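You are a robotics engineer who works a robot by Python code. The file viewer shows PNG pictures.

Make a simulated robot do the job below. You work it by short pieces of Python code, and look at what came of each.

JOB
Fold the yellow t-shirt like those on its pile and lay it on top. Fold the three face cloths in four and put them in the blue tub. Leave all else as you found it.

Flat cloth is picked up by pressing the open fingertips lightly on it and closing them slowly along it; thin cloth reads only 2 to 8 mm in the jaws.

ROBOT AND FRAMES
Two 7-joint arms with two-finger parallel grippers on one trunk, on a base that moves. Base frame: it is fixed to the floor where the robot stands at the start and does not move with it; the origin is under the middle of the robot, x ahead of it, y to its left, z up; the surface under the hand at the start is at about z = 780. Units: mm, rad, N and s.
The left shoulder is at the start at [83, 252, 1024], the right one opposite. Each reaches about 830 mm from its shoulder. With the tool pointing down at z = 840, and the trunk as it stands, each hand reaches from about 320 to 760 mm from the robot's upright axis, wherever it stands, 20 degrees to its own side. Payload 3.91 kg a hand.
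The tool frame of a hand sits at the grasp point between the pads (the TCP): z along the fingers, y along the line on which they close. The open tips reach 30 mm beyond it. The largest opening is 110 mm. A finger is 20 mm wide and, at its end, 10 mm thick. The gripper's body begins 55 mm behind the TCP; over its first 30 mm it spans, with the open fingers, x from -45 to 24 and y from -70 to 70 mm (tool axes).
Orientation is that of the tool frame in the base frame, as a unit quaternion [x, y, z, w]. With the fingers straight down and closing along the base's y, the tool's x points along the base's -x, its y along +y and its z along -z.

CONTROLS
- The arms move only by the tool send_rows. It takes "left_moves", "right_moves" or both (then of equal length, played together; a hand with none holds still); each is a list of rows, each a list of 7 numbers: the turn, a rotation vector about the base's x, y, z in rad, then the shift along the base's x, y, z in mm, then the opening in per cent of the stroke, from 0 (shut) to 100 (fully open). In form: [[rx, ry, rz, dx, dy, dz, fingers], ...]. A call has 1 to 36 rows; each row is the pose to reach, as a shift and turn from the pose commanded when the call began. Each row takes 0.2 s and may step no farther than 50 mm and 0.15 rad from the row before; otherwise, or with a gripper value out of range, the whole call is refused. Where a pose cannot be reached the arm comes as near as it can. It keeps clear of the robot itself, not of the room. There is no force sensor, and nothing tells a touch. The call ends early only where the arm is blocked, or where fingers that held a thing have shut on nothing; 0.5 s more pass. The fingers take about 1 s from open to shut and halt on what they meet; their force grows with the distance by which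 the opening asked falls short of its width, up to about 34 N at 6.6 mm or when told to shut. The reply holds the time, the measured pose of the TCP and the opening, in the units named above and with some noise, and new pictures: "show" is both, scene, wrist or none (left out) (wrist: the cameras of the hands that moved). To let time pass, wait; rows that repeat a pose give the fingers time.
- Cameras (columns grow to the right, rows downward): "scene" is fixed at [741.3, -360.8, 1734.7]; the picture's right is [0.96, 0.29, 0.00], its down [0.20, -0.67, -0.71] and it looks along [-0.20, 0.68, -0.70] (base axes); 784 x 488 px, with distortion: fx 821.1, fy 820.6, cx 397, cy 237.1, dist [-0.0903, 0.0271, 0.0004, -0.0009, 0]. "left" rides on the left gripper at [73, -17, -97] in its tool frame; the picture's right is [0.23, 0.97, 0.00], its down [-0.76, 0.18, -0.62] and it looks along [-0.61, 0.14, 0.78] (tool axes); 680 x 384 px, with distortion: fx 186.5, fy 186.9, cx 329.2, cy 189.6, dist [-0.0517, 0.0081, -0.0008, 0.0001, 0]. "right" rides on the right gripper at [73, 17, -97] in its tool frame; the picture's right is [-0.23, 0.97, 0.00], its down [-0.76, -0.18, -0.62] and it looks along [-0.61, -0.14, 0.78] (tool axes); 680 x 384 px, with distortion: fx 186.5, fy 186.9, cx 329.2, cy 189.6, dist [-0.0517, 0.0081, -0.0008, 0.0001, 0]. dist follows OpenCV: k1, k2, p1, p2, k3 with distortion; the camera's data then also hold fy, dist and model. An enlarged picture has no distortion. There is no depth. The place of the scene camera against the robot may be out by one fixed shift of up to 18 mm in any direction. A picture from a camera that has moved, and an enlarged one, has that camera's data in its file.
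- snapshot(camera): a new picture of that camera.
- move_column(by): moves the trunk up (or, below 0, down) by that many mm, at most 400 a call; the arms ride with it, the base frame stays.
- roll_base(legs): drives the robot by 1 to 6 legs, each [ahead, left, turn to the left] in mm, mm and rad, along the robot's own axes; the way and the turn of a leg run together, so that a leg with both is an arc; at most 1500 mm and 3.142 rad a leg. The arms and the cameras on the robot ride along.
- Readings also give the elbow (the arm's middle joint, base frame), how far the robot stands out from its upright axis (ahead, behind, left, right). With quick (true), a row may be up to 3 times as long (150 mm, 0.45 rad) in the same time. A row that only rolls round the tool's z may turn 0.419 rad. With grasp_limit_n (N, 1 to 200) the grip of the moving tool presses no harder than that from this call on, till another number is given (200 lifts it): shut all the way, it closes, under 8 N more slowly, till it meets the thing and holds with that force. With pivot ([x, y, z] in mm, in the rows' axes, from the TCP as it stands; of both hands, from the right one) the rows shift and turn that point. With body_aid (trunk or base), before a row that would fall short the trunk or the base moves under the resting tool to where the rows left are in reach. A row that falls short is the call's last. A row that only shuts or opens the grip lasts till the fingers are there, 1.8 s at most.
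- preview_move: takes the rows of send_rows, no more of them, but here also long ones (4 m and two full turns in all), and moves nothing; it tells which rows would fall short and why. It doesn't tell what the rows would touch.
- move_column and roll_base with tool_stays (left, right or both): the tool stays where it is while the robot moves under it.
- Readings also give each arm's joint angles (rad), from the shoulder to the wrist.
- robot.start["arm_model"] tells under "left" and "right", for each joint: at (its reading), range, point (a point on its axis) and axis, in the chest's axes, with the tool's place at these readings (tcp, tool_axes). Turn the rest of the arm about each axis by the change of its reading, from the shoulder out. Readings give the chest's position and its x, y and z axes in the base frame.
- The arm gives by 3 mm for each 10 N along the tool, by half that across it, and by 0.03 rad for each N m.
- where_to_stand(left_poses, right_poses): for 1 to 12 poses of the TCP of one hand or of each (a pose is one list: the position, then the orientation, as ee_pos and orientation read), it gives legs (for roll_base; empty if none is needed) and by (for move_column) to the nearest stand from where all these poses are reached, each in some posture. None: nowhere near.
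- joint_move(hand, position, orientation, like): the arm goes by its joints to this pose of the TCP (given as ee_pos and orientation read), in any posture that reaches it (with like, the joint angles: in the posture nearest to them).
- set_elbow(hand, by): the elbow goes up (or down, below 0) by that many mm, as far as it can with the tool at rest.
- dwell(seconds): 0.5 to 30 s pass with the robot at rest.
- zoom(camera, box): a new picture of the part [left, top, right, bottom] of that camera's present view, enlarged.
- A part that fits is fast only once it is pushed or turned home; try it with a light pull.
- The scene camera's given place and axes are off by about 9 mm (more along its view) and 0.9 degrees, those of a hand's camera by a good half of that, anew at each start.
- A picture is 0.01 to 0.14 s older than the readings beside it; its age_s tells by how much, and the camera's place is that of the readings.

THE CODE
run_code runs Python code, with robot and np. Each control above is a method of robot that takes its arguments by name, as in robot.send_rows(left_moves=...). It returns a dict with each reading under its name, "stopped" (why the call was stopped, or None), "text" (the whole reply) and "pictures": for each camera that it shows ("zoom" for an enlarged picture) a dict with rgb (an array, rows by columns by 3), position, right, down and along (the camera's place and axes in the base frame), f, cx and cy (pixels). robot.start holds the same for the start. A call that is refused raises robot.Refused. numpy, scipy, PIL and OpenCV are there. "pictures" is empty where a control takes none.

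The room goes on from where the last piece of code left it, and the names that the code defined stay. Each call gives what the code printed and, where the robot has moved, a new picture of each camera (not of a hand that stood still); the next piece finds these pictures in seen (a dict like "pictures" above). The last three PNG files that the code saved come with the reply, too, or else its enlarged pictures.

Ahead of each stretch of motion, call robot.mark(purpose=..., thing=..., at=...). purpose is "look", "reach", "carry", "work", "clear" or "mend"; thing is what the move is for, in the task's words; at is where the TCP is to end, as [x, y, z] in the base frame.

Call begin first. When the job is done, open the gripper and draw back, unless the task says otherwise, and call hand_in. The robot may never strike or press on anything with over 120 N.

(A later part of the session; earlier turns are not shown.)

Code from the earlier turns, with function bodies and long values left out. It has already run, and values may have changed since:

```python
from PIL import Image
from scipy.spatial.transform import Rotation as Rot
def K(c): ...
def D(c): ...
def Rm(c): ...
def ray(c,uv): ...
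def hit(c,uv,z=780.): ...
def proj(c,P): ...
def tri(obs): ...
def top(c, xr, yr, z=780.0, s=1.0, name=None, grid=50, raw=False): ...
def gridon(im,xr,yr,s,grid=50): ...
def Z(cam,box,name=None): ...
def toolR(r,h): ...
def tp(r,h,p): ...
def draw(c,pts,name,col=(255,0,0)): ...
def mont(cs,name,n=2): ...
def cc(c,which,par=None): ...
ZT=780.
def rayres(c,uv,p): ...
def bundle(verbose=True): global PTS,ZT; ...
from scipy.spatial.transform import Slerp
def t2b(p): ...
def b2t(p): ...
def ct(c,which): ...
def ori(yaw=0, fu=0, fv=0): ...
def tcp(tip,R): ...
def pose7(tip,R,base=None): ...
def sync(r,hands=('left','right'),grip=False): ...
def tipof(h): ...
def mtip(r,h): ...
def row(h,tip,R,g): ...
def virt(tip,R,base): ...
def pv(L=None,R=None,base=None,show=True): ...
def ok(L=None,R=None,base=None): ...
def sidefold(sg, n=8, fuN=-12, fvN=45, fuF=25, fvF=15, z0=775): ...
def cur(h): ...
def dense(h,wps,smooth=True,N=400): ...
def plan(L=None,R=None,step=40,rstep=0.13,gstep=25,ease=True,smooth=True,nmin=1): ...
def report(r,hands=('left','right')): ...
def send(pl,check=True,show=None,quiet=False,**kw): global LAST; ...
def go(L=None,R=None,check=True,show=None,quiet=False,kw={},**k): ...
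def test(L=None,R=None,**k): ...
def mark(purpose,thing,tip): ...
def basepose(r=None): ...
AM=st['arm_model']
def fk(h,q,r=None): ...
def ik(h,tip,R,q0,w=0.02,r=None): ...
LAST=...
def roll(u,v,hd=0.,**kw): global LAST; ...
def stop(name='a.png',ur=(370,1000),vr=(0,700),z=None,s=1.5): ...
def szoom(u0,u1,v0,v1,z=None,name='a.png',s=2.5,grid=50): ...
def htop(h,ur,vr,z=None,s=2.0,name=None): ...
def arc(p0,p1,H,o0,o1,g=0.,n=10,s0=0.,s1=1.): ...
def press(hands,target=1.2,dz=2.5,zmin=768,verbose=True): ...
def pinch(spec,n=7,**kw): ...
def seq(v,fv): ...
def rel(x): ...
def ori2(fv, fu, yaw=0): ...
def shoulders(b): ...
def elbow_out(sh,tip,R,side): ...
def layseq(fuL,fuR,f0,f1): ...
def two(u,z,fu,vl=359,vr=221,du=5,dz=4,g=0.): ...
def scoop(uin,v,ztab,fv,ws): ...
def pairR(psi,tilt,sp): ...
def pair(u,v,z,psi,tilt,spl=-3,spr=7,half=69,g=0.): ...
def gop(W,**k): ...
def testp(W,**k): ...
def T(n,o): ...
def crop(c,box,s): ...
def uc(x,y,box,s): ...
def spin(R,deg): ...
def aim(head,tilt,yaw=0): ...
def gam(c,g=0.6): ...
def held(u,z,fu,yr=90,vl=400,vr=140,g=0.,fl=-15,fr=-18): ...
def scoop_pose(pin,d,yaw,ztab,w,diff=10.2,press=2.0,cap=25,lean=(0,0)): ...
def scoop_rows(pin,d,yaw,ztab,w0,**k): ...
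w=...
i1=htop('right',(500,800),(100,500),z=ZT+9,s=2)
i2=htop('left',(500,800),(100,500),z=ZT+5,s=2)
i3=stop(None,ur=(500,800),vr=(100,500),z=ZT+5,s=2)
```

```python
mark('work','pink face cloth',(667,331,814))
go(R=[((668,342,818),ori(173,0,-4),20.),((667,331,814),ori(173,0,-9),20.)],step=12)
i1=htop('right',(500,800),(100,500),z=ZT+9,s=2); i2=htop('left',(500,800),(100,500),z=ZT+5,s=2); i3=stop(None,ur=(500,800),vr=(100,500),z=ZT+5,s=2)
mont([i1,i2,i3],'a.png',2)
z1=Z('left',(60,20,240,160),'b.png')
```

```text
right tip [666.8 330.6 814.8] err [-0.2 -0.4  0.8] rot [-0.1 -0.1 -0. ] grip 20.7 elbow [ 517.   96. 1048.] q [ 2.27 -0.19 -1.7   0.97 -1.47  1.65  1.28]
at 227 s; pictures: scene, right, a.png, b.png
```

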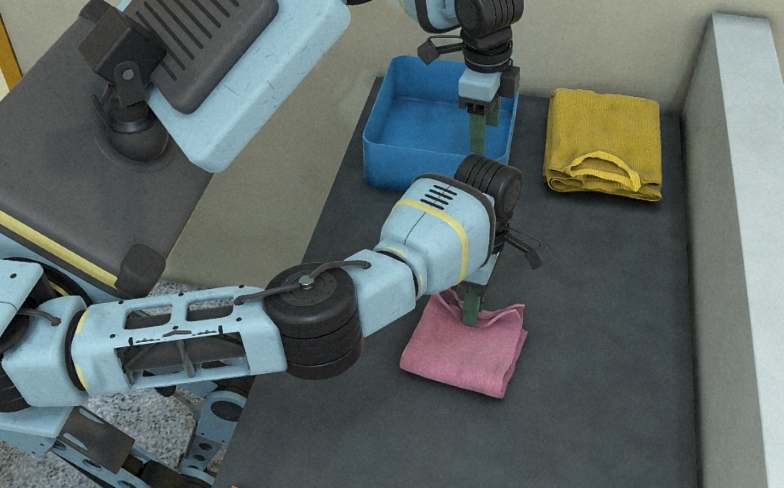

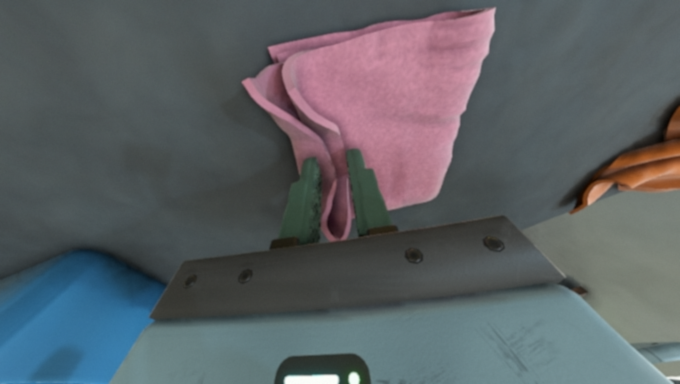

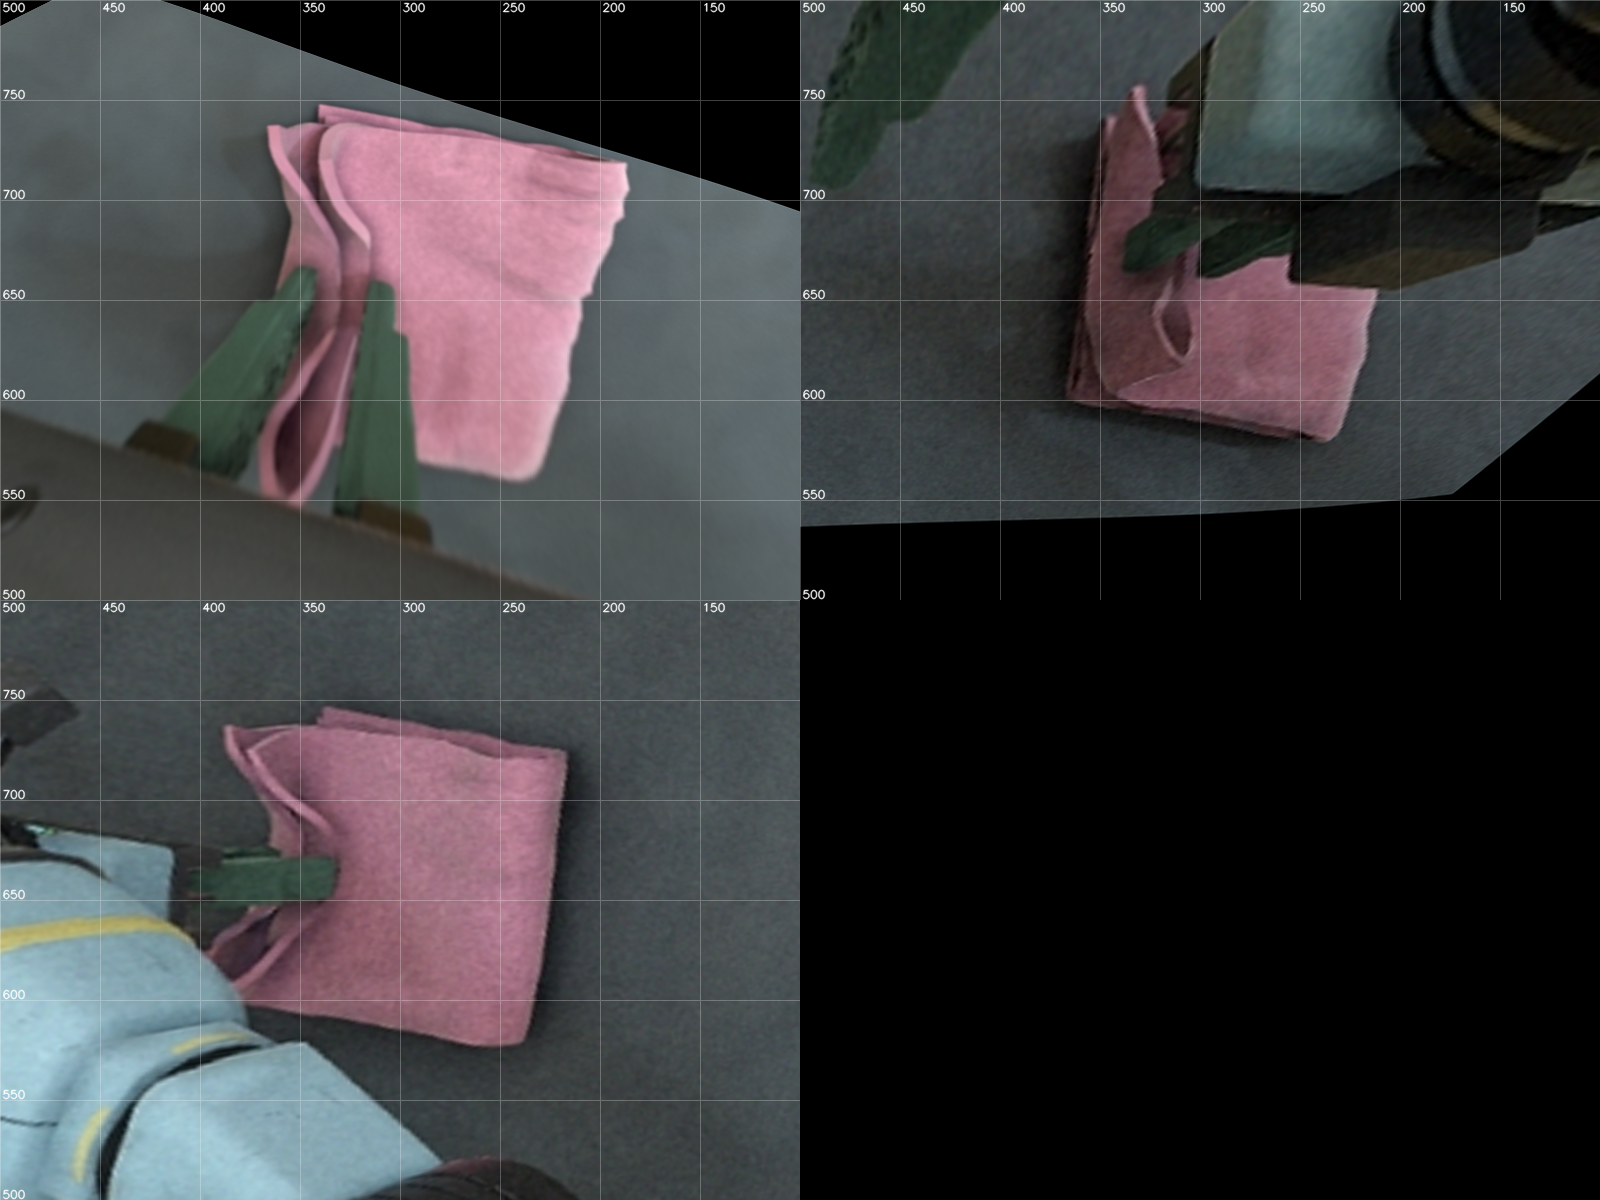

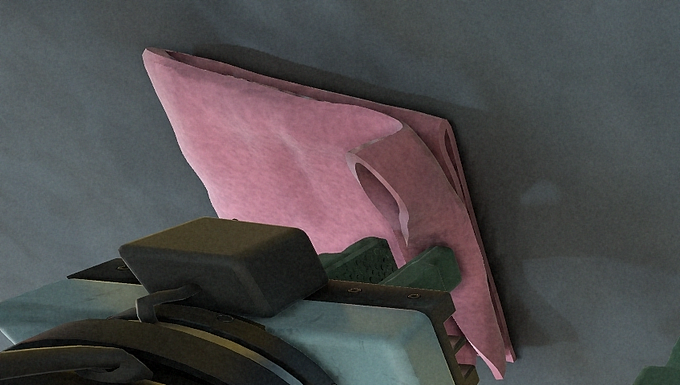

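```python
zs=Z('scene',(390,275,550,405),'a.png'); zr=Z('right',(220,0,510,240),'b.png')
```

```text
at 227 s; pictures: a.png, b.png
```

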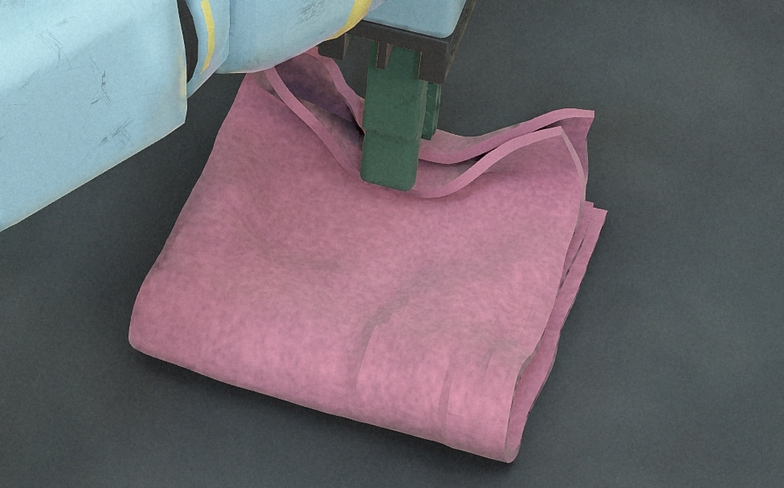

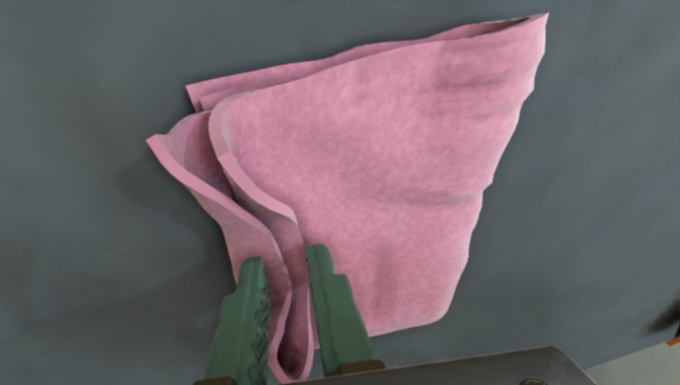

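```python
cs=ct(zs,'scene'); cr=ct(zr,'right')
T('bottom corner',[(cs,(606,211)),(cr,(186,86))])
T('inner top corner',[(cs,(594,111)),(cr,(147,140))])
T('outer top corner',[(cs,(561,127)),(cr,(222,158))])
T('fold far corner',[(cs,(512,460)),(cr,(547,14))])
T('bend outer',[(cs,(585,182)),(cr,(232,97))])
```

```text
bottom corner [748. 341. 779.] [0.5, 0.5]
inner top corner [736. 358. 816.] [0.1, 0.1]
outer top corner [724. 335. 831.] [0.7, 0.7]
fold far corner [722. 203. 804.] [2.0, 2.0]
bend outer [737. 325. 814.] [0.3, 0.3]
at 227 s; pictures: none, as the robot has not moved
```

```python
mark('clear','pink face cloth',(669,362,835))
w=[((668,338,815),ori(173,0,-6),40.),((669,348,817),ori(173,0,-2),52.),((669,358,824),ori(173,0,2),56.),((669,364,838),ori(173,0,5),56.)]
send({'right':[(np.array(a,float),b,c) for a,b,c in w]})
zs=Z('scene',(390,275,550,405),'a.png')
```

```text
right tip [669.  363.9 838.3] err [-0.  -0.1  0.3] rot [-0.1 -0.1  0.1] grip 56.0 elbow [ 523.   73. 1049.] q [ 2.26 -0.12 -1.59  1.05 -1.45  1.51  1.3 ]
at 228 s; pictures: scene, right, a.png
```

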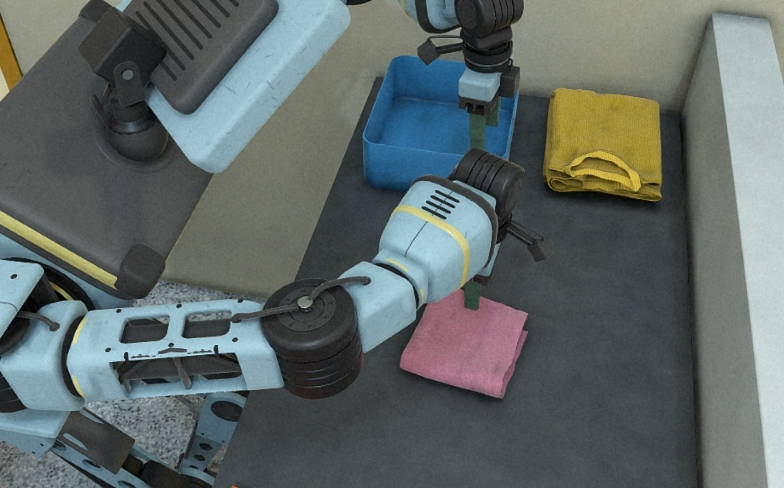

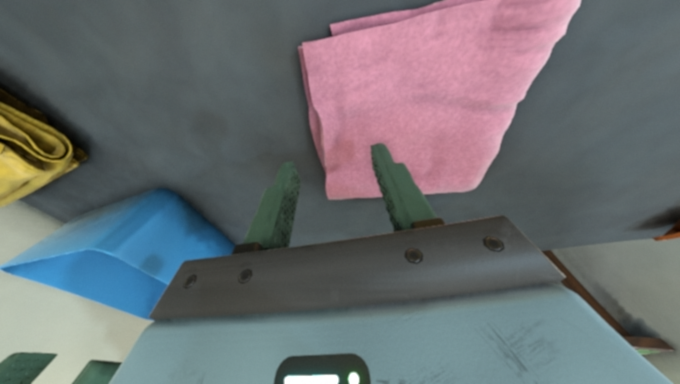

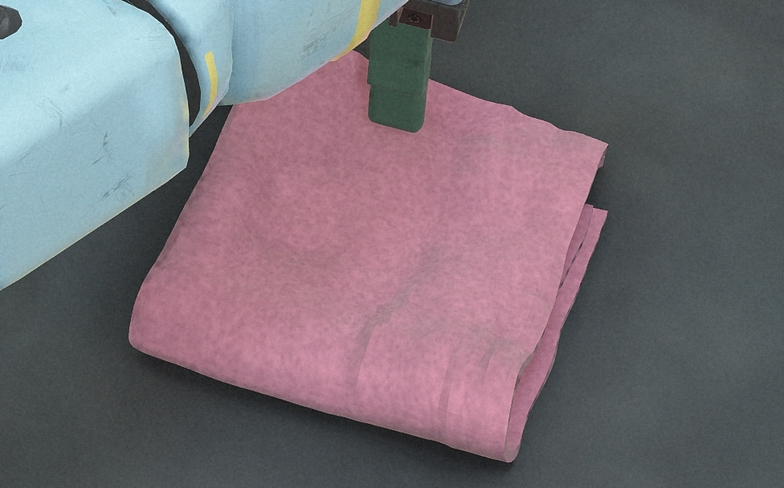

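```python
i1=htop('right',(500,800),(100,500),z=ZT+24,s=2); i2=htop('left',(500,800),(100,500),z=ZT+10,s=2); i3=stop(None,ur=(500,800),vr=(100,500),z=ZT+18,s=2)
mont([i1,i2,i3],'a.png',2)
z1=Z('left',(60,20,240,160),'b.png')
```

```text
at 228 s; pictures: a.png, b.png
```

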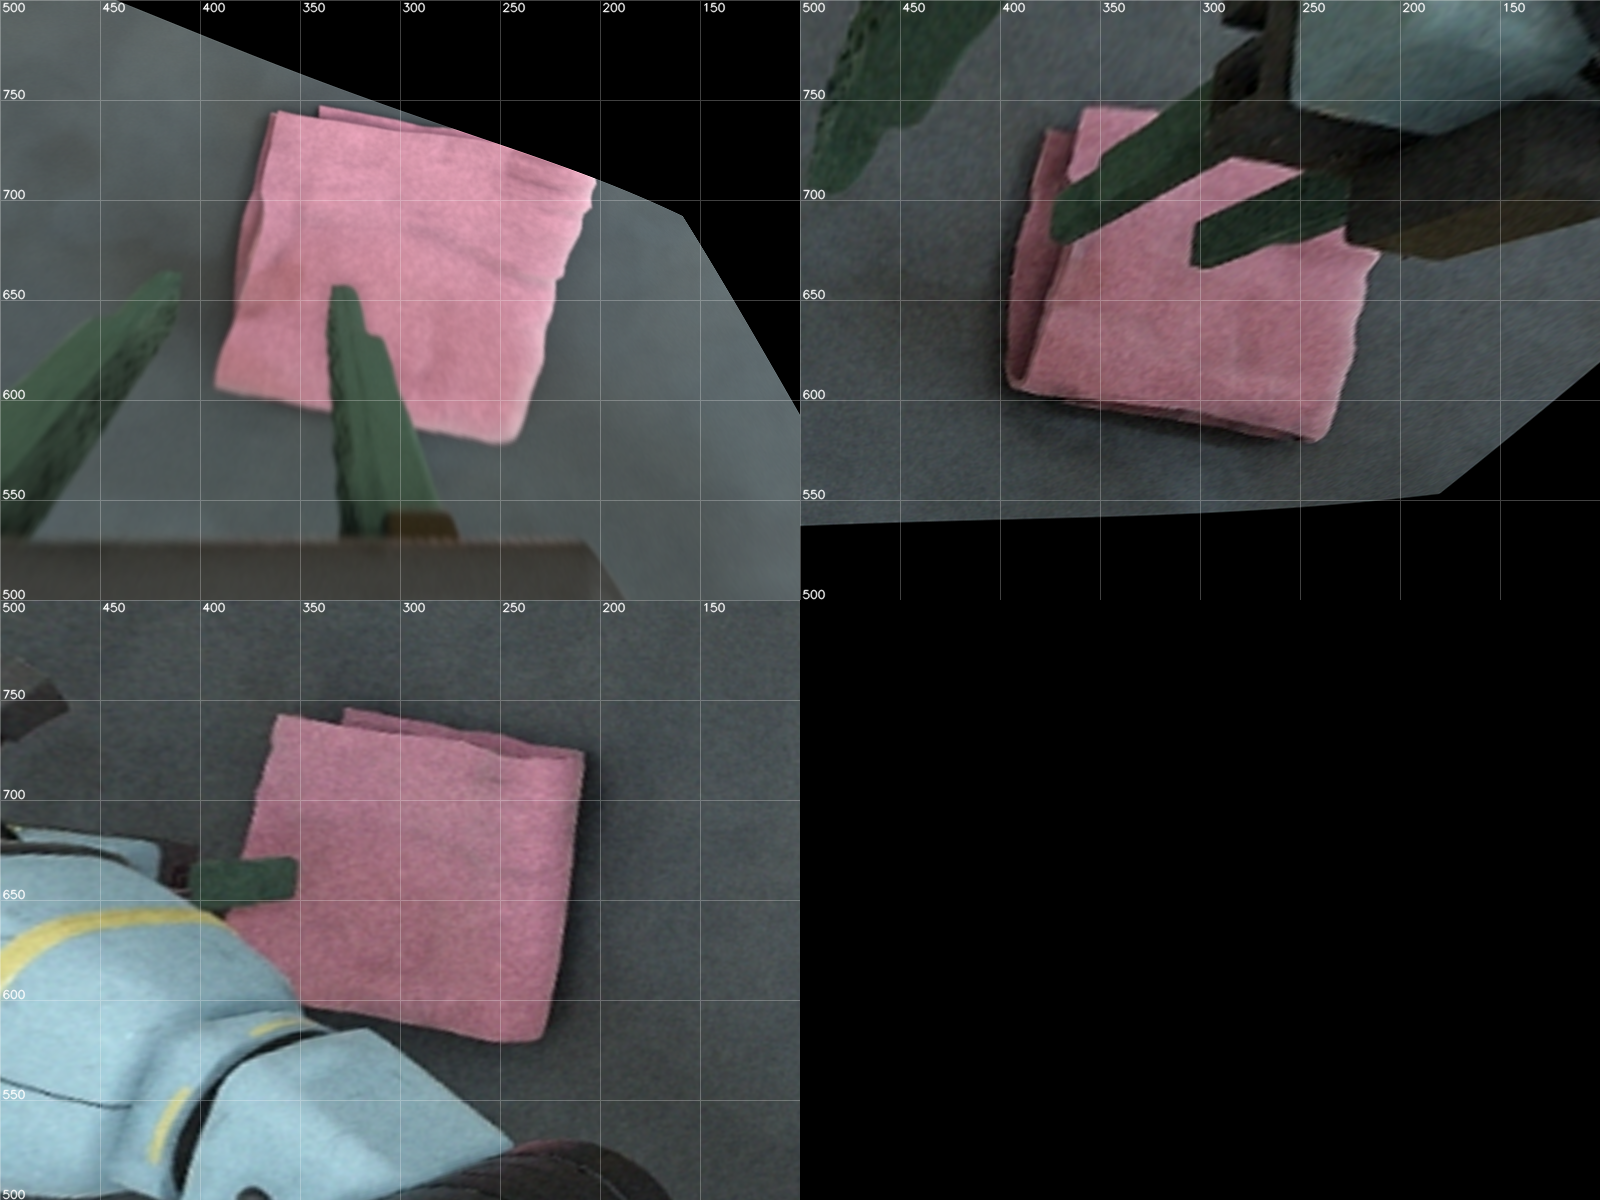

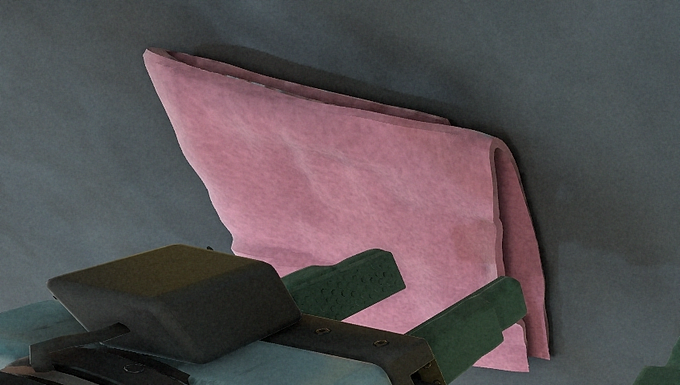

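```python
zl=Z('left',(150,50,230,160),'a.png'); zr=Z('right',(260,10,400,210),'b.png')
cl=ct(zl,'left'); cr=ct(zr,'right'); print(cl['position'],cr['position'])
```

```text
[ 559.32238545  558.72081318 1077.38293067] [736.47209284 330.87191824 955.63794664]
at 228 s; pictures: a.png, b.png
```

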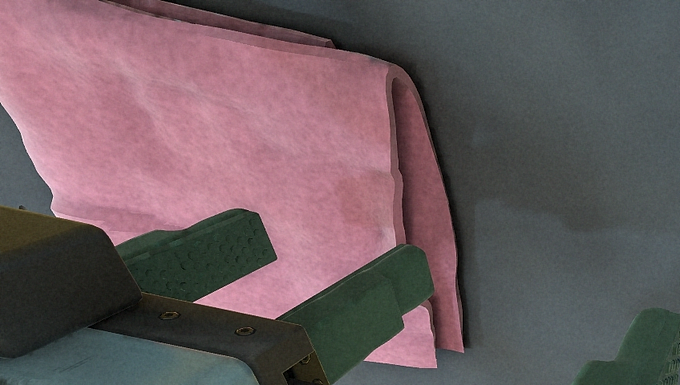

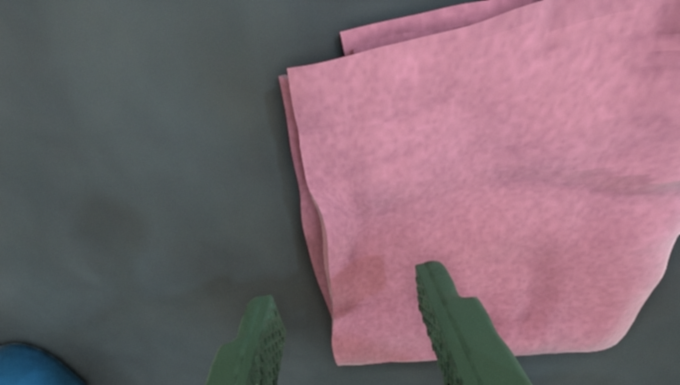

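```python
dn=np.array([0.175,0.985]); apex=np.array([649,219.]); pinL=apex+40*dn
print(pinL)
for yaw in(-10,170,-190):
  for cap in(25,30,35):
    a=scoop_pose(pinL,dn,yaw,779,62,diff=17,cap=cap); b=scoop_pose(pinL,dn,yaw,779,16,diff=17,cap=cap)
    print(yaw,cap,a[0].round(),b[0].round(),ok(L=[((640,400,900),ori(yaw/2,0,5)),a,b]))
print(LAST['left_joint angles'])
print(ok(R=[((600,150,930),ori(178,0,0)),((500,-20,920),ori(180,-8,0))]))
```

```text
[656.  258.4]
-10 25 [651. 229. 786.] [655. 251. 782.] l:row 1, 2, 3 (row 1: the arm would meet the other arm; short by 54.0 mm and 0.052 rad; the last pose is in reac
-10 30 [651. 229. 786.] [655. 252. 784.] l:row 1, 2, 3 (row 1: the arm would meet the other arm; short by 54.0 mm and 0.052 rad; the last pose is in reac
-10 35 [651. 229. 786.] [655. 252. 784.] l:row 1, 2, 3 (row 1: the arm would meet the other arm; short by 54.0 mm and 0.052 rad; the last pose is in reac
170 25 [651. 229. 786.] [655. 251. 782.] l:row 1, 2, 3 (row 1: the arm would meet the other arm; short by 48.0 mm and 0.471 rad; the last pose is in reac
170 30 [651. 229. 786.] [655. 252. 784.] l:row 1, 2, 3 (row 1: the arm would meet the other arm; short by 48.0 mm and 0.471 rad; the last pose is in reac
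170 35 [651. 229. 786.] [655. 252. 784.] l:row 1, 2, 3 (row 1: the arm would meet the other arm; short by 48.0 mm and 0.471 rad; the last pose is in reac
-190 25 [651. 229. 786.] [655. 251. 782.] l:row 1, 2, 3 (row 1: the arm would meet the other arm; short by 38.0 mm and 0.332 rad; the last pose is in reac
-190 30 [651. 229. 786.] [655. 252. 784.] l:row 1, 2, 3 (row 1: the arm would meet the other arm; short by 38.0 mm and 0.332 rad; the last pose is in reac
-190 35 [651. 229. 786.] [655. 252. 784.] l:row 1, 2, 3 (row 1: the arm would meet the other arm; short by 38.0 mm and 0.332 rad; the last pose is in reac
[2.594, 0.922, -1.695, 1.716, 1.815, -1.707, 0.609]
ok
at 228 s; pictures: scene
```

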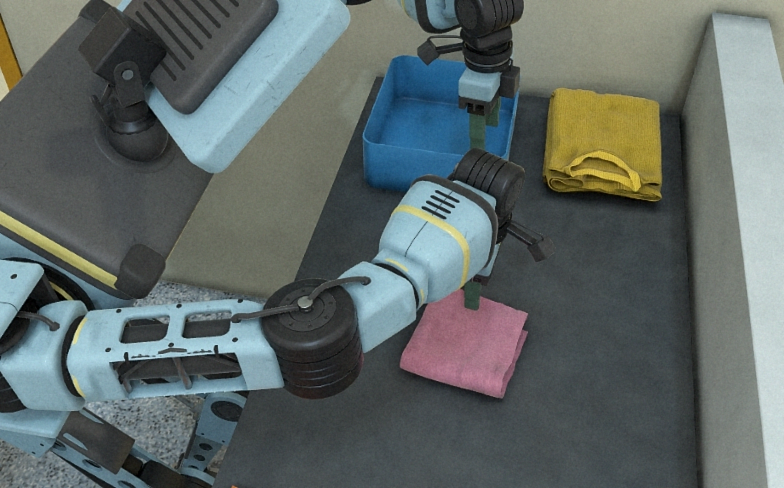

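```python
Rh=((500,-20,920),ori(180,-8,0))
def okk(Ls): return ok(L=Ls,R=[((600,100,930),ori(178,0,0))]+[Rh]*(len(Ls)-1))
for cap in(25,30,35):
    a=scoop_pose(pinL,dn,-10,779,62,diff=17,cap=cap); b=scoop_pose(pinL,dn,-10,779,16,diff=17,cap=cap)
    print(cap,okk([((640,540,940),ori(-10,0,5)),a,b]))
a=scoop_pose(pinL,dn,-10,779,62,diff=17,cap=30)
for yaw in(160,170,180):
    print(yaw,okk([((640,540,940),ori(-10,0,5)),a,((620,400,1000),ori(60,0,20)),((570,650,1020),ori(130,0,20)),((555,800,930),ori(yaw,0,35)),((555,735,800),ori(yaw,0,28)),((555,712,800),ori(yaw,0,15))]))
```

```text
25 ok
30 ok
35 ok
160 l:row 5, 6, 7 (row 5: joint 1, 6, 7 at its end (1 is at the shoulder); short by 148.0 mm and 0.559 rad; another 
170 l:row 5, 6, 7 (row 5: joint 1, 6, 7 at its end (1 is at the shoulder); short by 160.0 mm and 0.75 rad; another p
180 ok
at 228 s; pictures: scene
```

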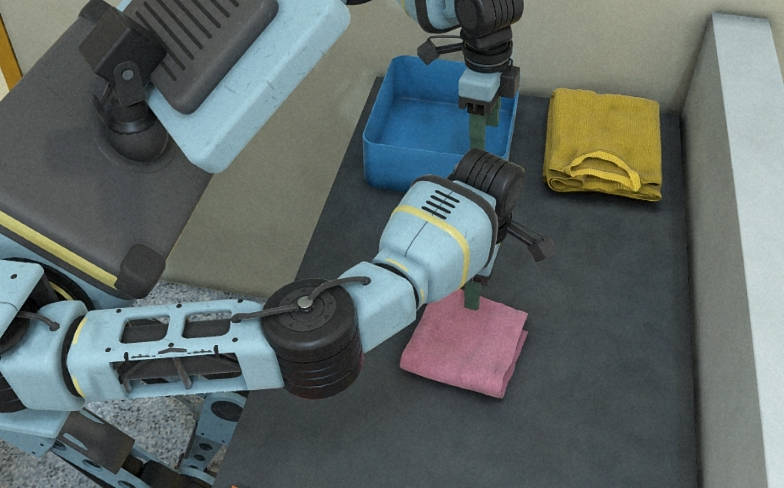

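```python
print(np.round(AM['left']['range'],2).tolist())
def follow(h,ws,q0,n=6,show=True):
    q=np.array(q0,float); prev=cur(h)[:2]; out=[]
    for t_,o_,*_ in ws:
        sl=Slerp([0,1],Rot.from_matrix([prev[1],o_]))
        for s in np.linspace(0,1,n+1)[1:]:
            q,e=ik(h,np.array(prev[0])*(1-s)+np.array(t_)*s,sl(s).as_matrix(),q)
        prev=(t_,o_); p,_r=fk(h,q)
        if show: print(np.round(t_),q.round(2),'err',round(e,1),'elbow',p[3].round())
    return q
a=scoop_pose(pinL,dn,-10,779,62,diff=17,cap=30); b=scoop_pose(pinL,dn,-10,779,16,diff=17,cap=30)
q=follow('left',[a,b,((620,400,1000),ori(60,0,20)),((570,650,1020),ori(130,0,20)),((555,800,930),ori(180,0,30)),((555,735,800),ori(180,0,28)),((555,712,800),ori(180,0,15))],LAST['left_joint angles'])
print()
a=scoop_pose(pinL,dn,170,779,62,diff=17,cap=30); b=scoop_pose(pinL,dn,170,779,16,diff=17,cap=30)
q=follow('left',[((640,400,900),ori(80,0,5)),a,b,((620,400,1000),ori(110,0,20)),((570,650,1020),ori(40,0,20)),((555,800,930),ori(0,0,30)),((555,735,800),ori(0,0,28)),((555,712,800),ori(0,0,15))],LAST['left_joint angles'])
```

```text
[[-1.15, 2.97], [-0.4, 2.57], [-2.57, 2.57], [0.03, 2.51], [-2.86, 2.86], [-2.01, 2.01], [-3.0, 3.0]]
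[651. 229. 786.] [ 2.31 -0.08 -1.83  1.23  1.67 -1.59  1.1 ] err 0.0 elbow [ 521.  452. 1057.]
[655. 252. 784.] [ 2.32 -0.2  -1.95  1.13  1.63 -1.74  1.08] err 0.0 elbow [ 513.  414. 1055.]
[ 620  400 1000] [ 2.76  0.34 -1.8   1.55  1.96 -1.88  2.15] err 0.0 elbow [ 466.  592. 1192.]
[ 570  650 1020] [ 2.97  1.   -1.95  1.84  1.78 -1.99  2.98] err 0.0 elbow [ 341.  770. 1158.]
[555 800 930] [ 1.32  1.32 -0.27  1.89  0.96 -2.01  3.  ] err 77.2 elbow [269. 825. 972.]
[555 735 800] [ 0.77  0.71  0.13  2.15  0.27 -2.01  3.  ] err 74.6 elbow [262. 725. 780.]
[555 712 800] [ 0.79  0.73  0.21  2.1   0.57 -2.01  3.  ] err 84.2 elbow [264. 732. 787.]

[640 400 900] [ 2.59  0.5  -1.83  1.67  1.88 -1.56  2.49] err 0.0 elbow [ 475.  641. 1136.]
[651. 229. 786.] [ 2.68 -0.18 -2.57  1.18  2.86 -1.03  3.  ] err 147.7 elbow [ 490.  431. 1155.]
[655. 252. 784.] [ 1.18 -0.4  -0.54  1.52 -0.67 -2.01  3.  ] err 90.2 elbow [379. 362. 783.]
[ 620  400 1000] [ 1.39 -0.4  -0.25  1.89 -1.1  -2.01  1.37] err 159.7 elbow [429. 370. 827.]
[ 570  650 1020] [ 2.02 -0.4   0.68  1.82 -1.71 -2.01 -0.74] err 28.4 elbow [507. 395. 995.]
[555 800 930] [ 1.82 -0.23  0.84  1.91 -1.43 -1.75 -1.52] err 0.0 elbow [509. 455. 926.]
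[555 735 800] [ 1.45 -0.4   0.8   2.05 -1.24 -1.72 -1.29] err 0.0 elbow [444. 397. 828.]
[555 712 800] [ 1.55 -0.37  0.88  2.02 -1.22 -1.91 -1.35] err 0.0 elbow [464. 408. 851.]
at 228 s; pictures: none, as the robot has not moved
```

```python
a=scoop_pose(pinL,dn,-10,779,62,diff=17,cap=30); b=scoop_pose(pinL,dn,-10,779,16,diff=17,cap=30)
q=follow('left',[a,b,((640,300,980),ori(-40,0,15)),((610,500,1030),ori(-100,0,10)),((570,700,1020),ori(-160,0,15)),((555,800,930),ori(-180,0,30)),((555,735,800),ori(-180,0,28)),((555,712,800),ori(-180,0,15))],LAST['left_joint angles'])
```

```text
[651. 229. 786.] [ 2.31 -0.08 -1.83  1.23  1.67 -1.59  1.1 ] err 0.0 elbow [ 521.  452. 1057.]
[655. 252. 784.] [ 2.32 -0.2  -1.95  1.13  1.63 -1.74  1.08] err 0.0 elbow [ 513.  414. 1055.]
[640 300 980] [ 2.58  0.11 -1.63  1.3   1.86 -1.91  0.46] err 0.0 elbow [ 500.  515. 1152.]
[ 610  500 1030] [ 2.65  0.69 -1.54  1.66  1.88 -2.01 -0.76] err 0.0 elbow [ 435.  696. 1148.]
[ 570  700 1020] [ 2.95  1.12 -1.92  1.76  1.73 -2.01 -2.25] err 0.0 elbow [ 318.  792. 1134.]
[555 800 930] [ 2.89  1.33 -2.09  1.91  1.31 -1.93 -2.72] err 0.0 elbow [ 279.  821. 1079.]
[555 735 800] [ 2.63  1.24 -2.19  2.05  1.26 -1.68 -2.38] err 0.0 elbow [ 314.  812. 1063.]
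[555 712 800] [ 2.65  1.3  -2.14  2.02  1.43 -1.58 -2.46] err 0.0 elbow [ 297.  819. 1058.]
at 228 s; pictures: none, as the robot has not moved
```

```python
mark('reach','pink face cloth',a[0])
Lc=cur('left')
go(L=[((641,550,950),ori(-10,2,2),60.),((645,440,925),ori(-10,1,8),62.),((650,290,870),ori(-10,2,13),62.),(a[0]+[0,0,40],a[1],62.)],
   R=[((655,320,900),ori(175,0,3),54.),((600,160,930),ori(178,-2,0),50.),((530,10,930),ori(180,-6,0),50.),((505,-30,920),ori(180,-8,0),50.)],step=42)
i2=htop('left',(500,800),(100,500),z=ZT+14,s=2); i1=htop('right',(350,650),(-300,100),z=ZT+12,s=2)
mont([i2,i1],'a.png',2)
```

```text
left tip [650.5 228.5 826.1] err [-0.2 -0.3 -0. ] rot [0.2 0.2 0.1] grip 60.5 elbow [ 517.  452. 1081.] q [ 2.39 -0.08 -1.81  1.23  1.74 -1.64  1.08]
right tip [504.3 -29.8 920. ] err [-0.7  0.2 -0. ] rot [-0.2  0.  -0.1] grip 52.1 elbow [ 375. -281. 1062.] q [ 2.39  1.1  -1.43  2.15 -1.17  1.86  1.13]
at 231 s; pictures: scene, right, left, a.png
```

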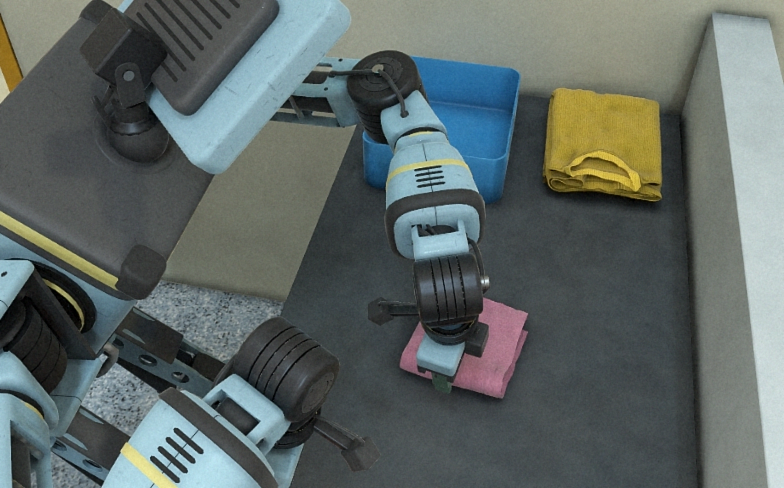

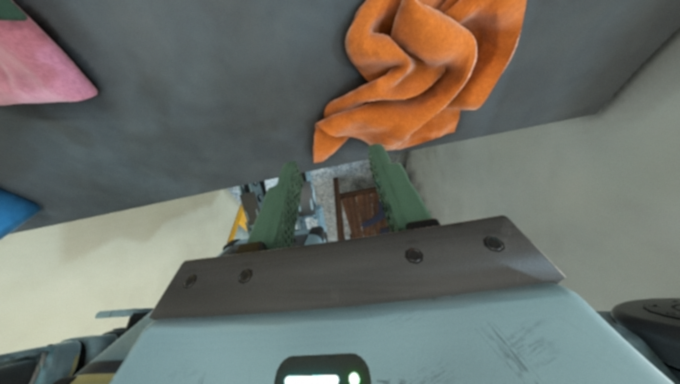

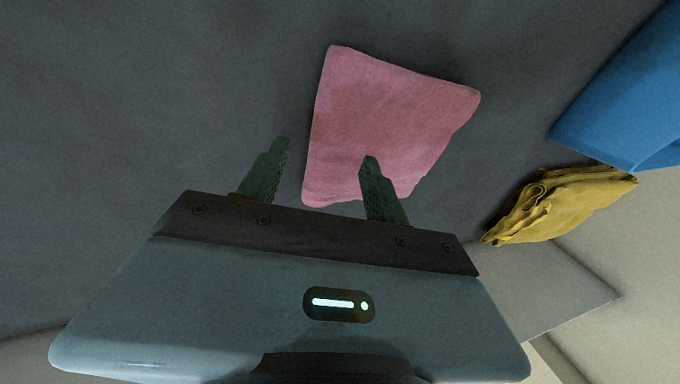

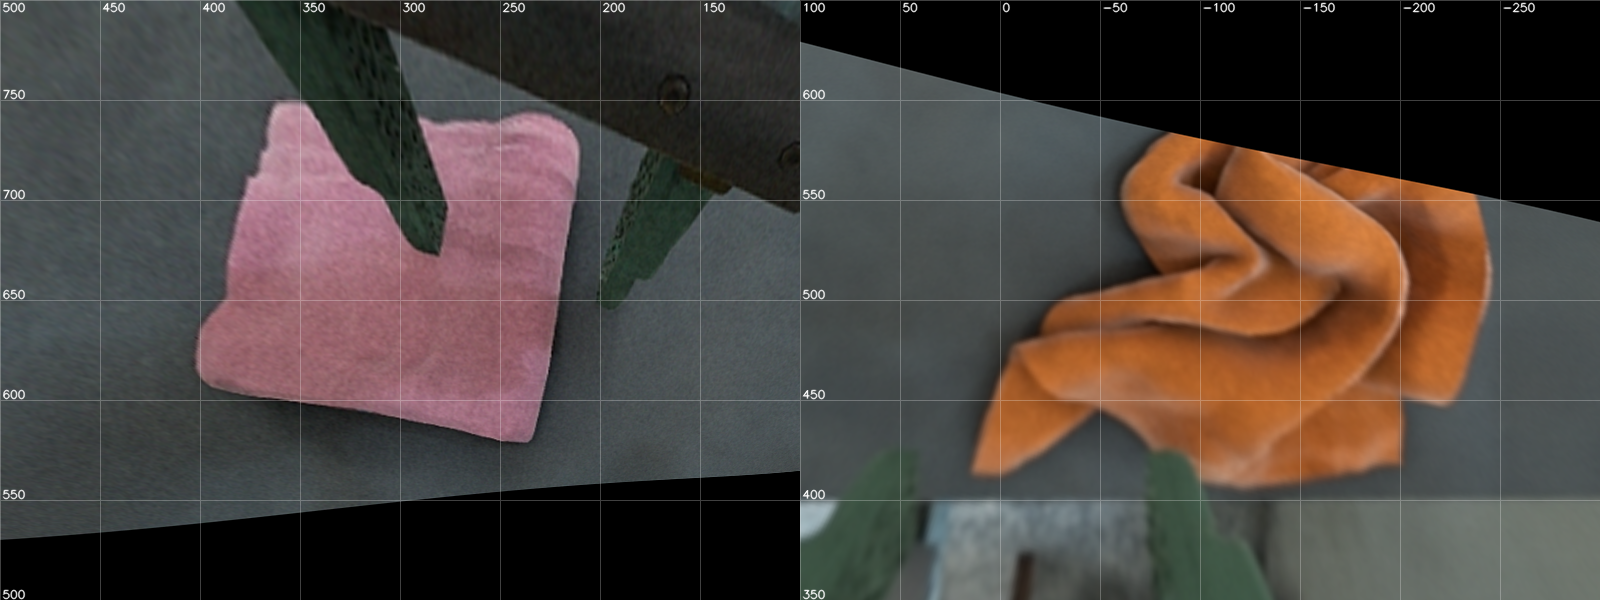

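```python
go(L=[(a[0],a[1],62.)],step=22)
rows=scoop_rows(pinL,dn,-10,779,62,diff=17,cap=30)
rows=[(p_+[0,0,max(0,786.5-p_[2])],o_,g_) for p_,o_,g_ in rows]
for r_ in rows: print(r_[0].round(1),round(r_[2],1))
c=robot.snapshot(camera='left')['pictures']['left']; Image.fromarray(crop(c,(200,20,540,260),3)).save('a.png')
```

```text
left tip [650.2 228.1 786.9] err [-0.5 -0.8  0.7] rot [ 0.   0.1 -0.2] grip 60.3 elbow [ 520.  452. 1058.] q [ 2.32 -0.08 -1.84  1.23  1.68 -1.59  1.09]
[651.2 231.6 786.5] 62.0
[651.7 234.4 786.5] 56.6
[652.2 237.2 786.5] 51.1
[652.7 240.1 786.5] 45.7
[653.3 242.9 786.6] 40.2
[653.8 245.9 786.7] 34.8
[654.2 248.2 786.5] 29.3
[654.6 250.5 786.5] 23.9
[655.  252.9 786.5] 18.4
[655.2 253.7 786.5] 13.0
[655.2 253.7 786.5] 0
[655.2 253.7 786.5] 0
at 232 s; pictures: scene, left, a.png
```

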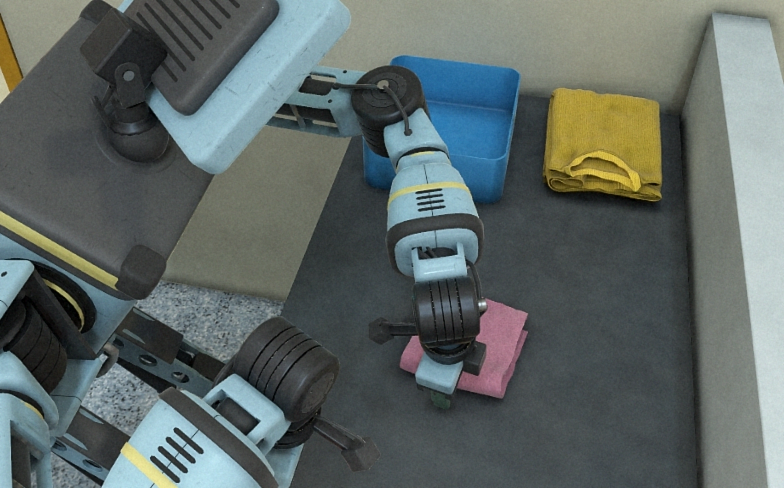

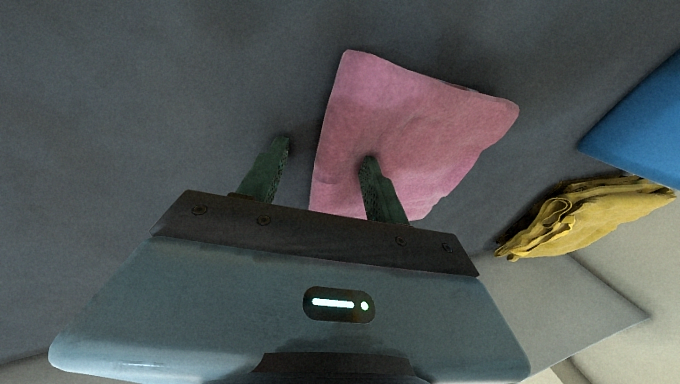

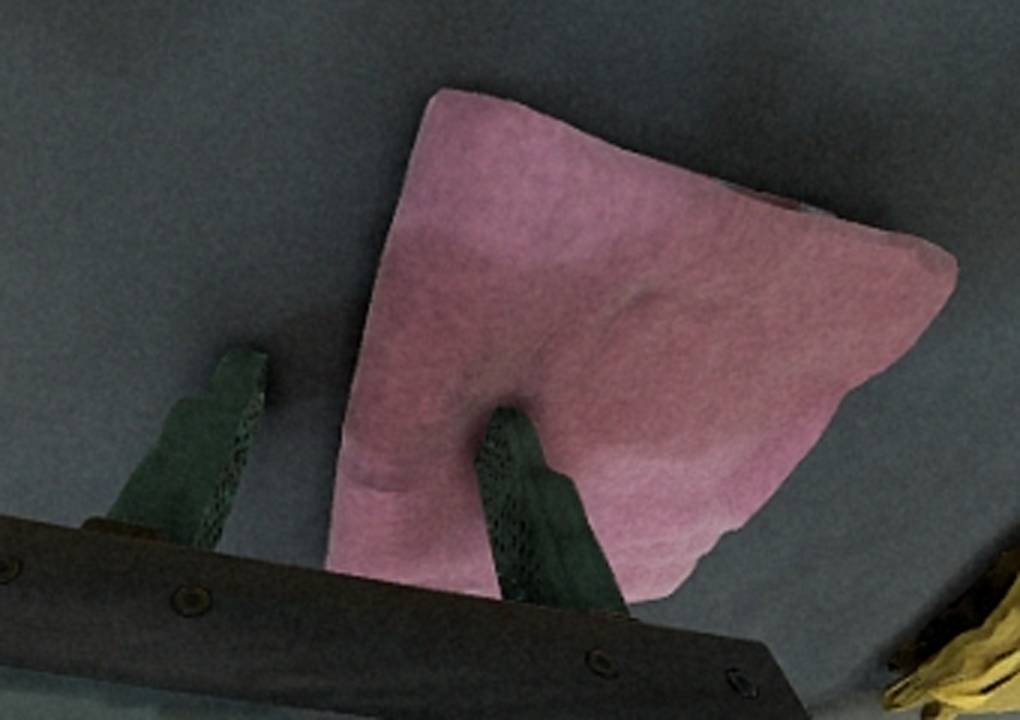

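```python
rows=scoop_rows(pinL,dn,-10,778.5,62,diff=17,cap=30)
rows=[(p_+[0,0,max(0,784-p_[2])],o_,g_) for p_,o_,g_ in rows]
send({'left':rows},check=False)
c=robot.snapshot(camera='left')['pictures']['left']; Image.fromarray(crop(c,(200,20,540,260),3)).save('a.png')
z=Z('right',(0,0,200,130),'b.png')
```

```text
left tip [655.  252.8 786.2] err [-0.2 -0.9  2.2] rot [ 0.3 -0.3 -0.1] grip 13.7 elbow [ 512.  414. 1059.] q [ 2.32 -0.2  -1.96  1.13  1.64 -1.73  1.08]
at 235 s; pictures: scene, left, a.png, b.png
```

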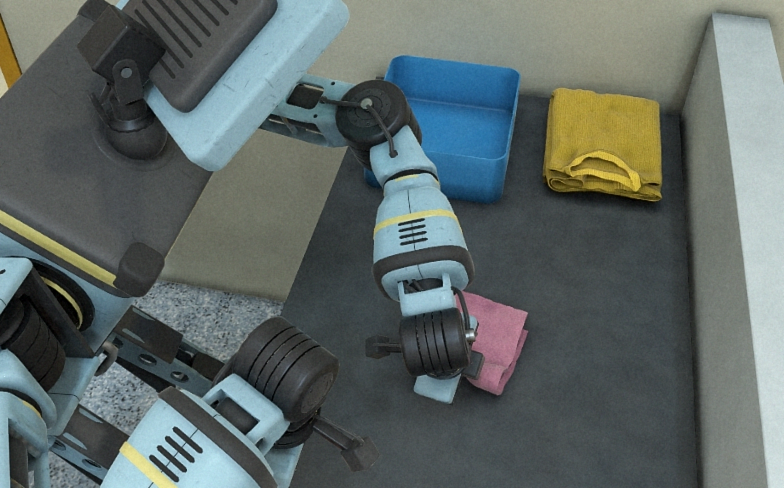

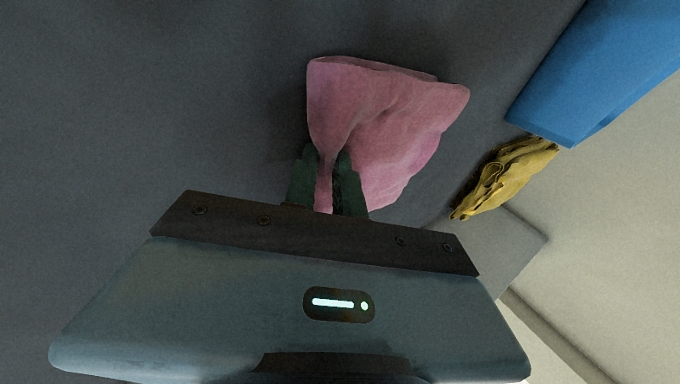

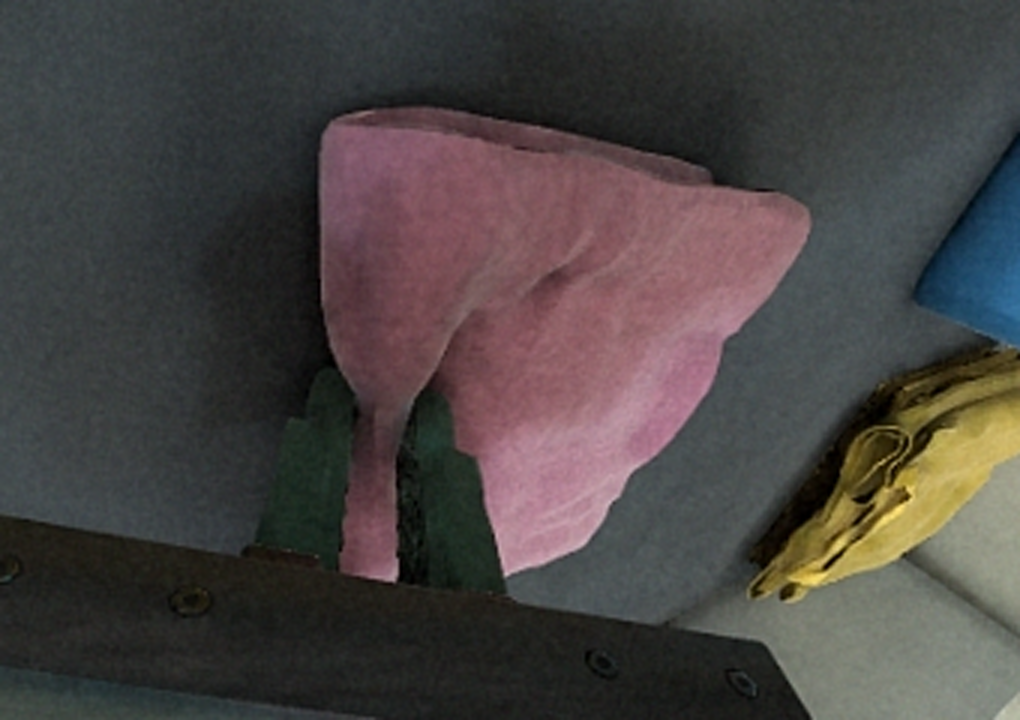

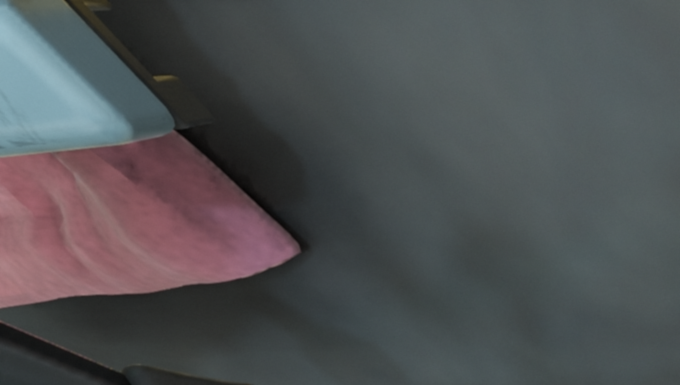

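```python
mark('carry','pink face cloth',(555,735,800))
go(L=[((659,275,850),ori(-10,3,24),0.),((664,320,935),ori(-20,2,14),0.),((650,390,995),ori(-55,0,6),0.),((625,480,1020),ori(-98,0,4),0.)],step=35,rstep=0.145)
s=robot.snapshot(camera='scene')['pictures']['scene']; px=proj(ct(s,'scene'),[(625,480,960)])[0]; print(px)
Z('scene',(px[0]-90,px[1]-90,px[0]+90,px[1]+90),'a.png'); Z('left',(180,20,500,260),'b.png')
```

```text
left tip [ 624.9  479.7 1020. ] err [-0.1 -0.3 -0. ] rot [-0.1  0.  -0. ] grip 8.8 elbow [ 440.  692. 1143.] q [ 2.62  0.68 -1.55  1.62  1.91 -1.91 -0.74]
[465.98175451 162.81081189]
at 239 s; pictures: scene, left, a.png, b.png
```

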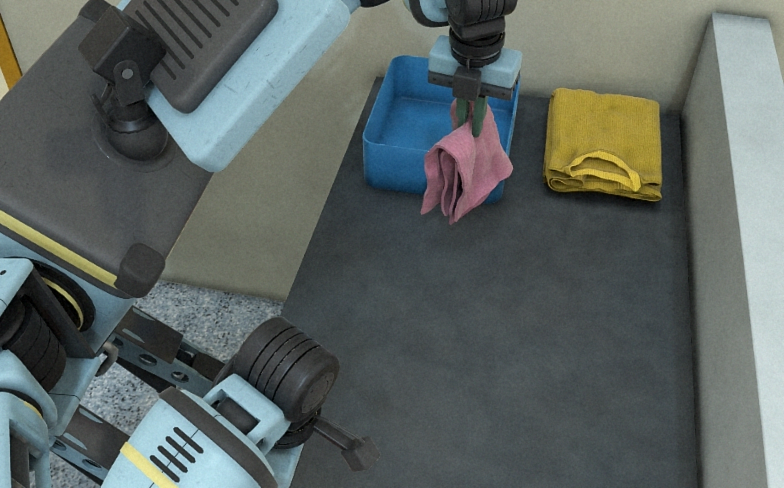

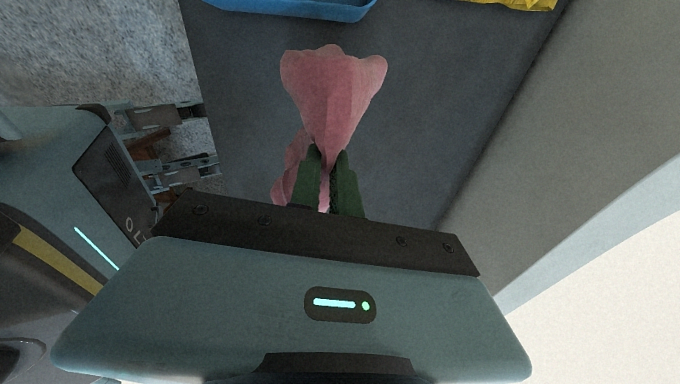

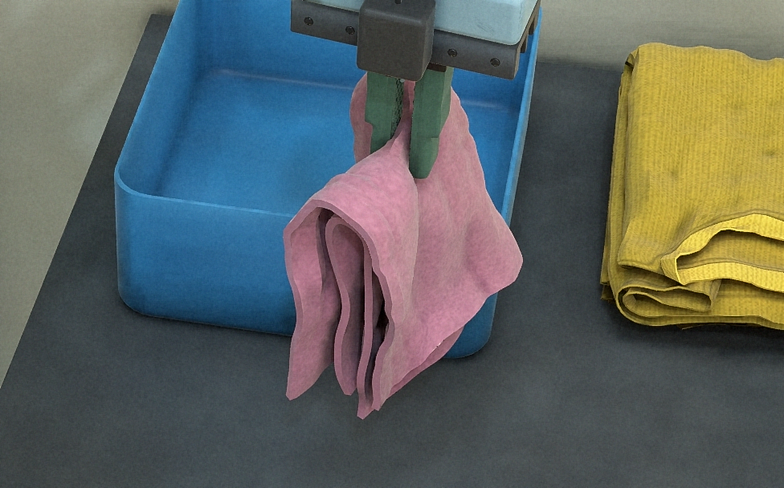

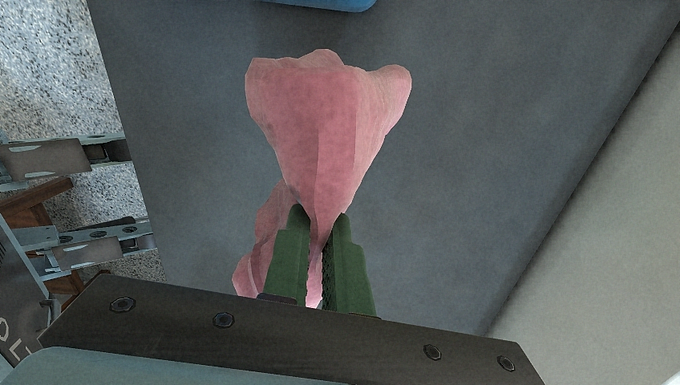

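```python
zs=Z('scene',(px[0]-90,px[1]-90,px[0]+90,px[1]+90)); cs=ct(zs,'scene')
def hitv(c,uv,v):
    d_=ray(c,uv); o_=np.array(c['position'],float); return o_+d_*(v-o_[1])/d_[1]
for nm,uv,vs in(('far old-bottom',(289,399),(420,440,460)),('far old-top',(362,418),(420,440,460)),('near old top',(520,265),(510,530,550))):
    print(nm,[hitv(cs,uv,v).round() for v in vs])
W=[((590,620,1020),ori(-150,0,8),0.),((560,760,995),ori(-178,0,16),0.),((555,828,945),ori(-180,0,20),0.)]
W2=[((555,822,915),ori(-180,0,22),0.),((555,780,890),ori(-180,0,24),0.),((555,735,850),ori(-180,0,20),0.),((555,705,806),ori(-180,0,7),0.)]
q=follow('left',W+W2,LAST['left_joint angles'],n=3)
pl=test(L=W+W2,step=40,rstep=0.145)
```

```text
far old-bottom [array([582., 420., 897.]), array([579., 440., 878.]), array([576., 460., 858.])]
far old-top [array([622., 420., 891.]), array([619., 440., 871.]), array([617., 460., 852.])]
near old top [array([691., 510., 935.]), array([691., 530., 918.]), array([691., 550., 901.])]
[ 590  620 1020] [ 2.71  1.   -1.63  1.73  1.82 -2.01 -1.88] err 0.0 elbow [ 366.  770. 1125.]
[560 760 995] [ 2.92  1.25 -1.92  1.76  1.59 -2.01 -2.71] err 0.0 elbow [ 292.  812. 1103.]
[555 828 945] [ 2.88  1.38 -1.99  1.74  1.4  -1.92 -2.9 ] err 0.0 elbow [ 266.  826. 1071.]
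[555 822 915] [ 2.84  1.39 -2.03  1.81  1.36 -1.87 -2.84] err 0.0 elbow [ 264.  828. 1064.]
[555 780 890] [ 2.79  1.35 -2.06  1.93  1.36 -1.84 -2.66] err 0.0 elbow [ 278.  824. 1067.]
[555 735 850] [ 2.71  1.31 -2.08  2.    1.41 -1.74 -2.52] err 0.0 elbow [ 291.  820. 1065.]
[555 705 806] [ 2.63  1.35 -2.08  1.98  1.53 -1.54 -2.54] err 0.0 elbow [ 284.  824. 1052.]
19 rows: every row is in reach
at 240 s; pictures: scene, 601_zoom.png
```

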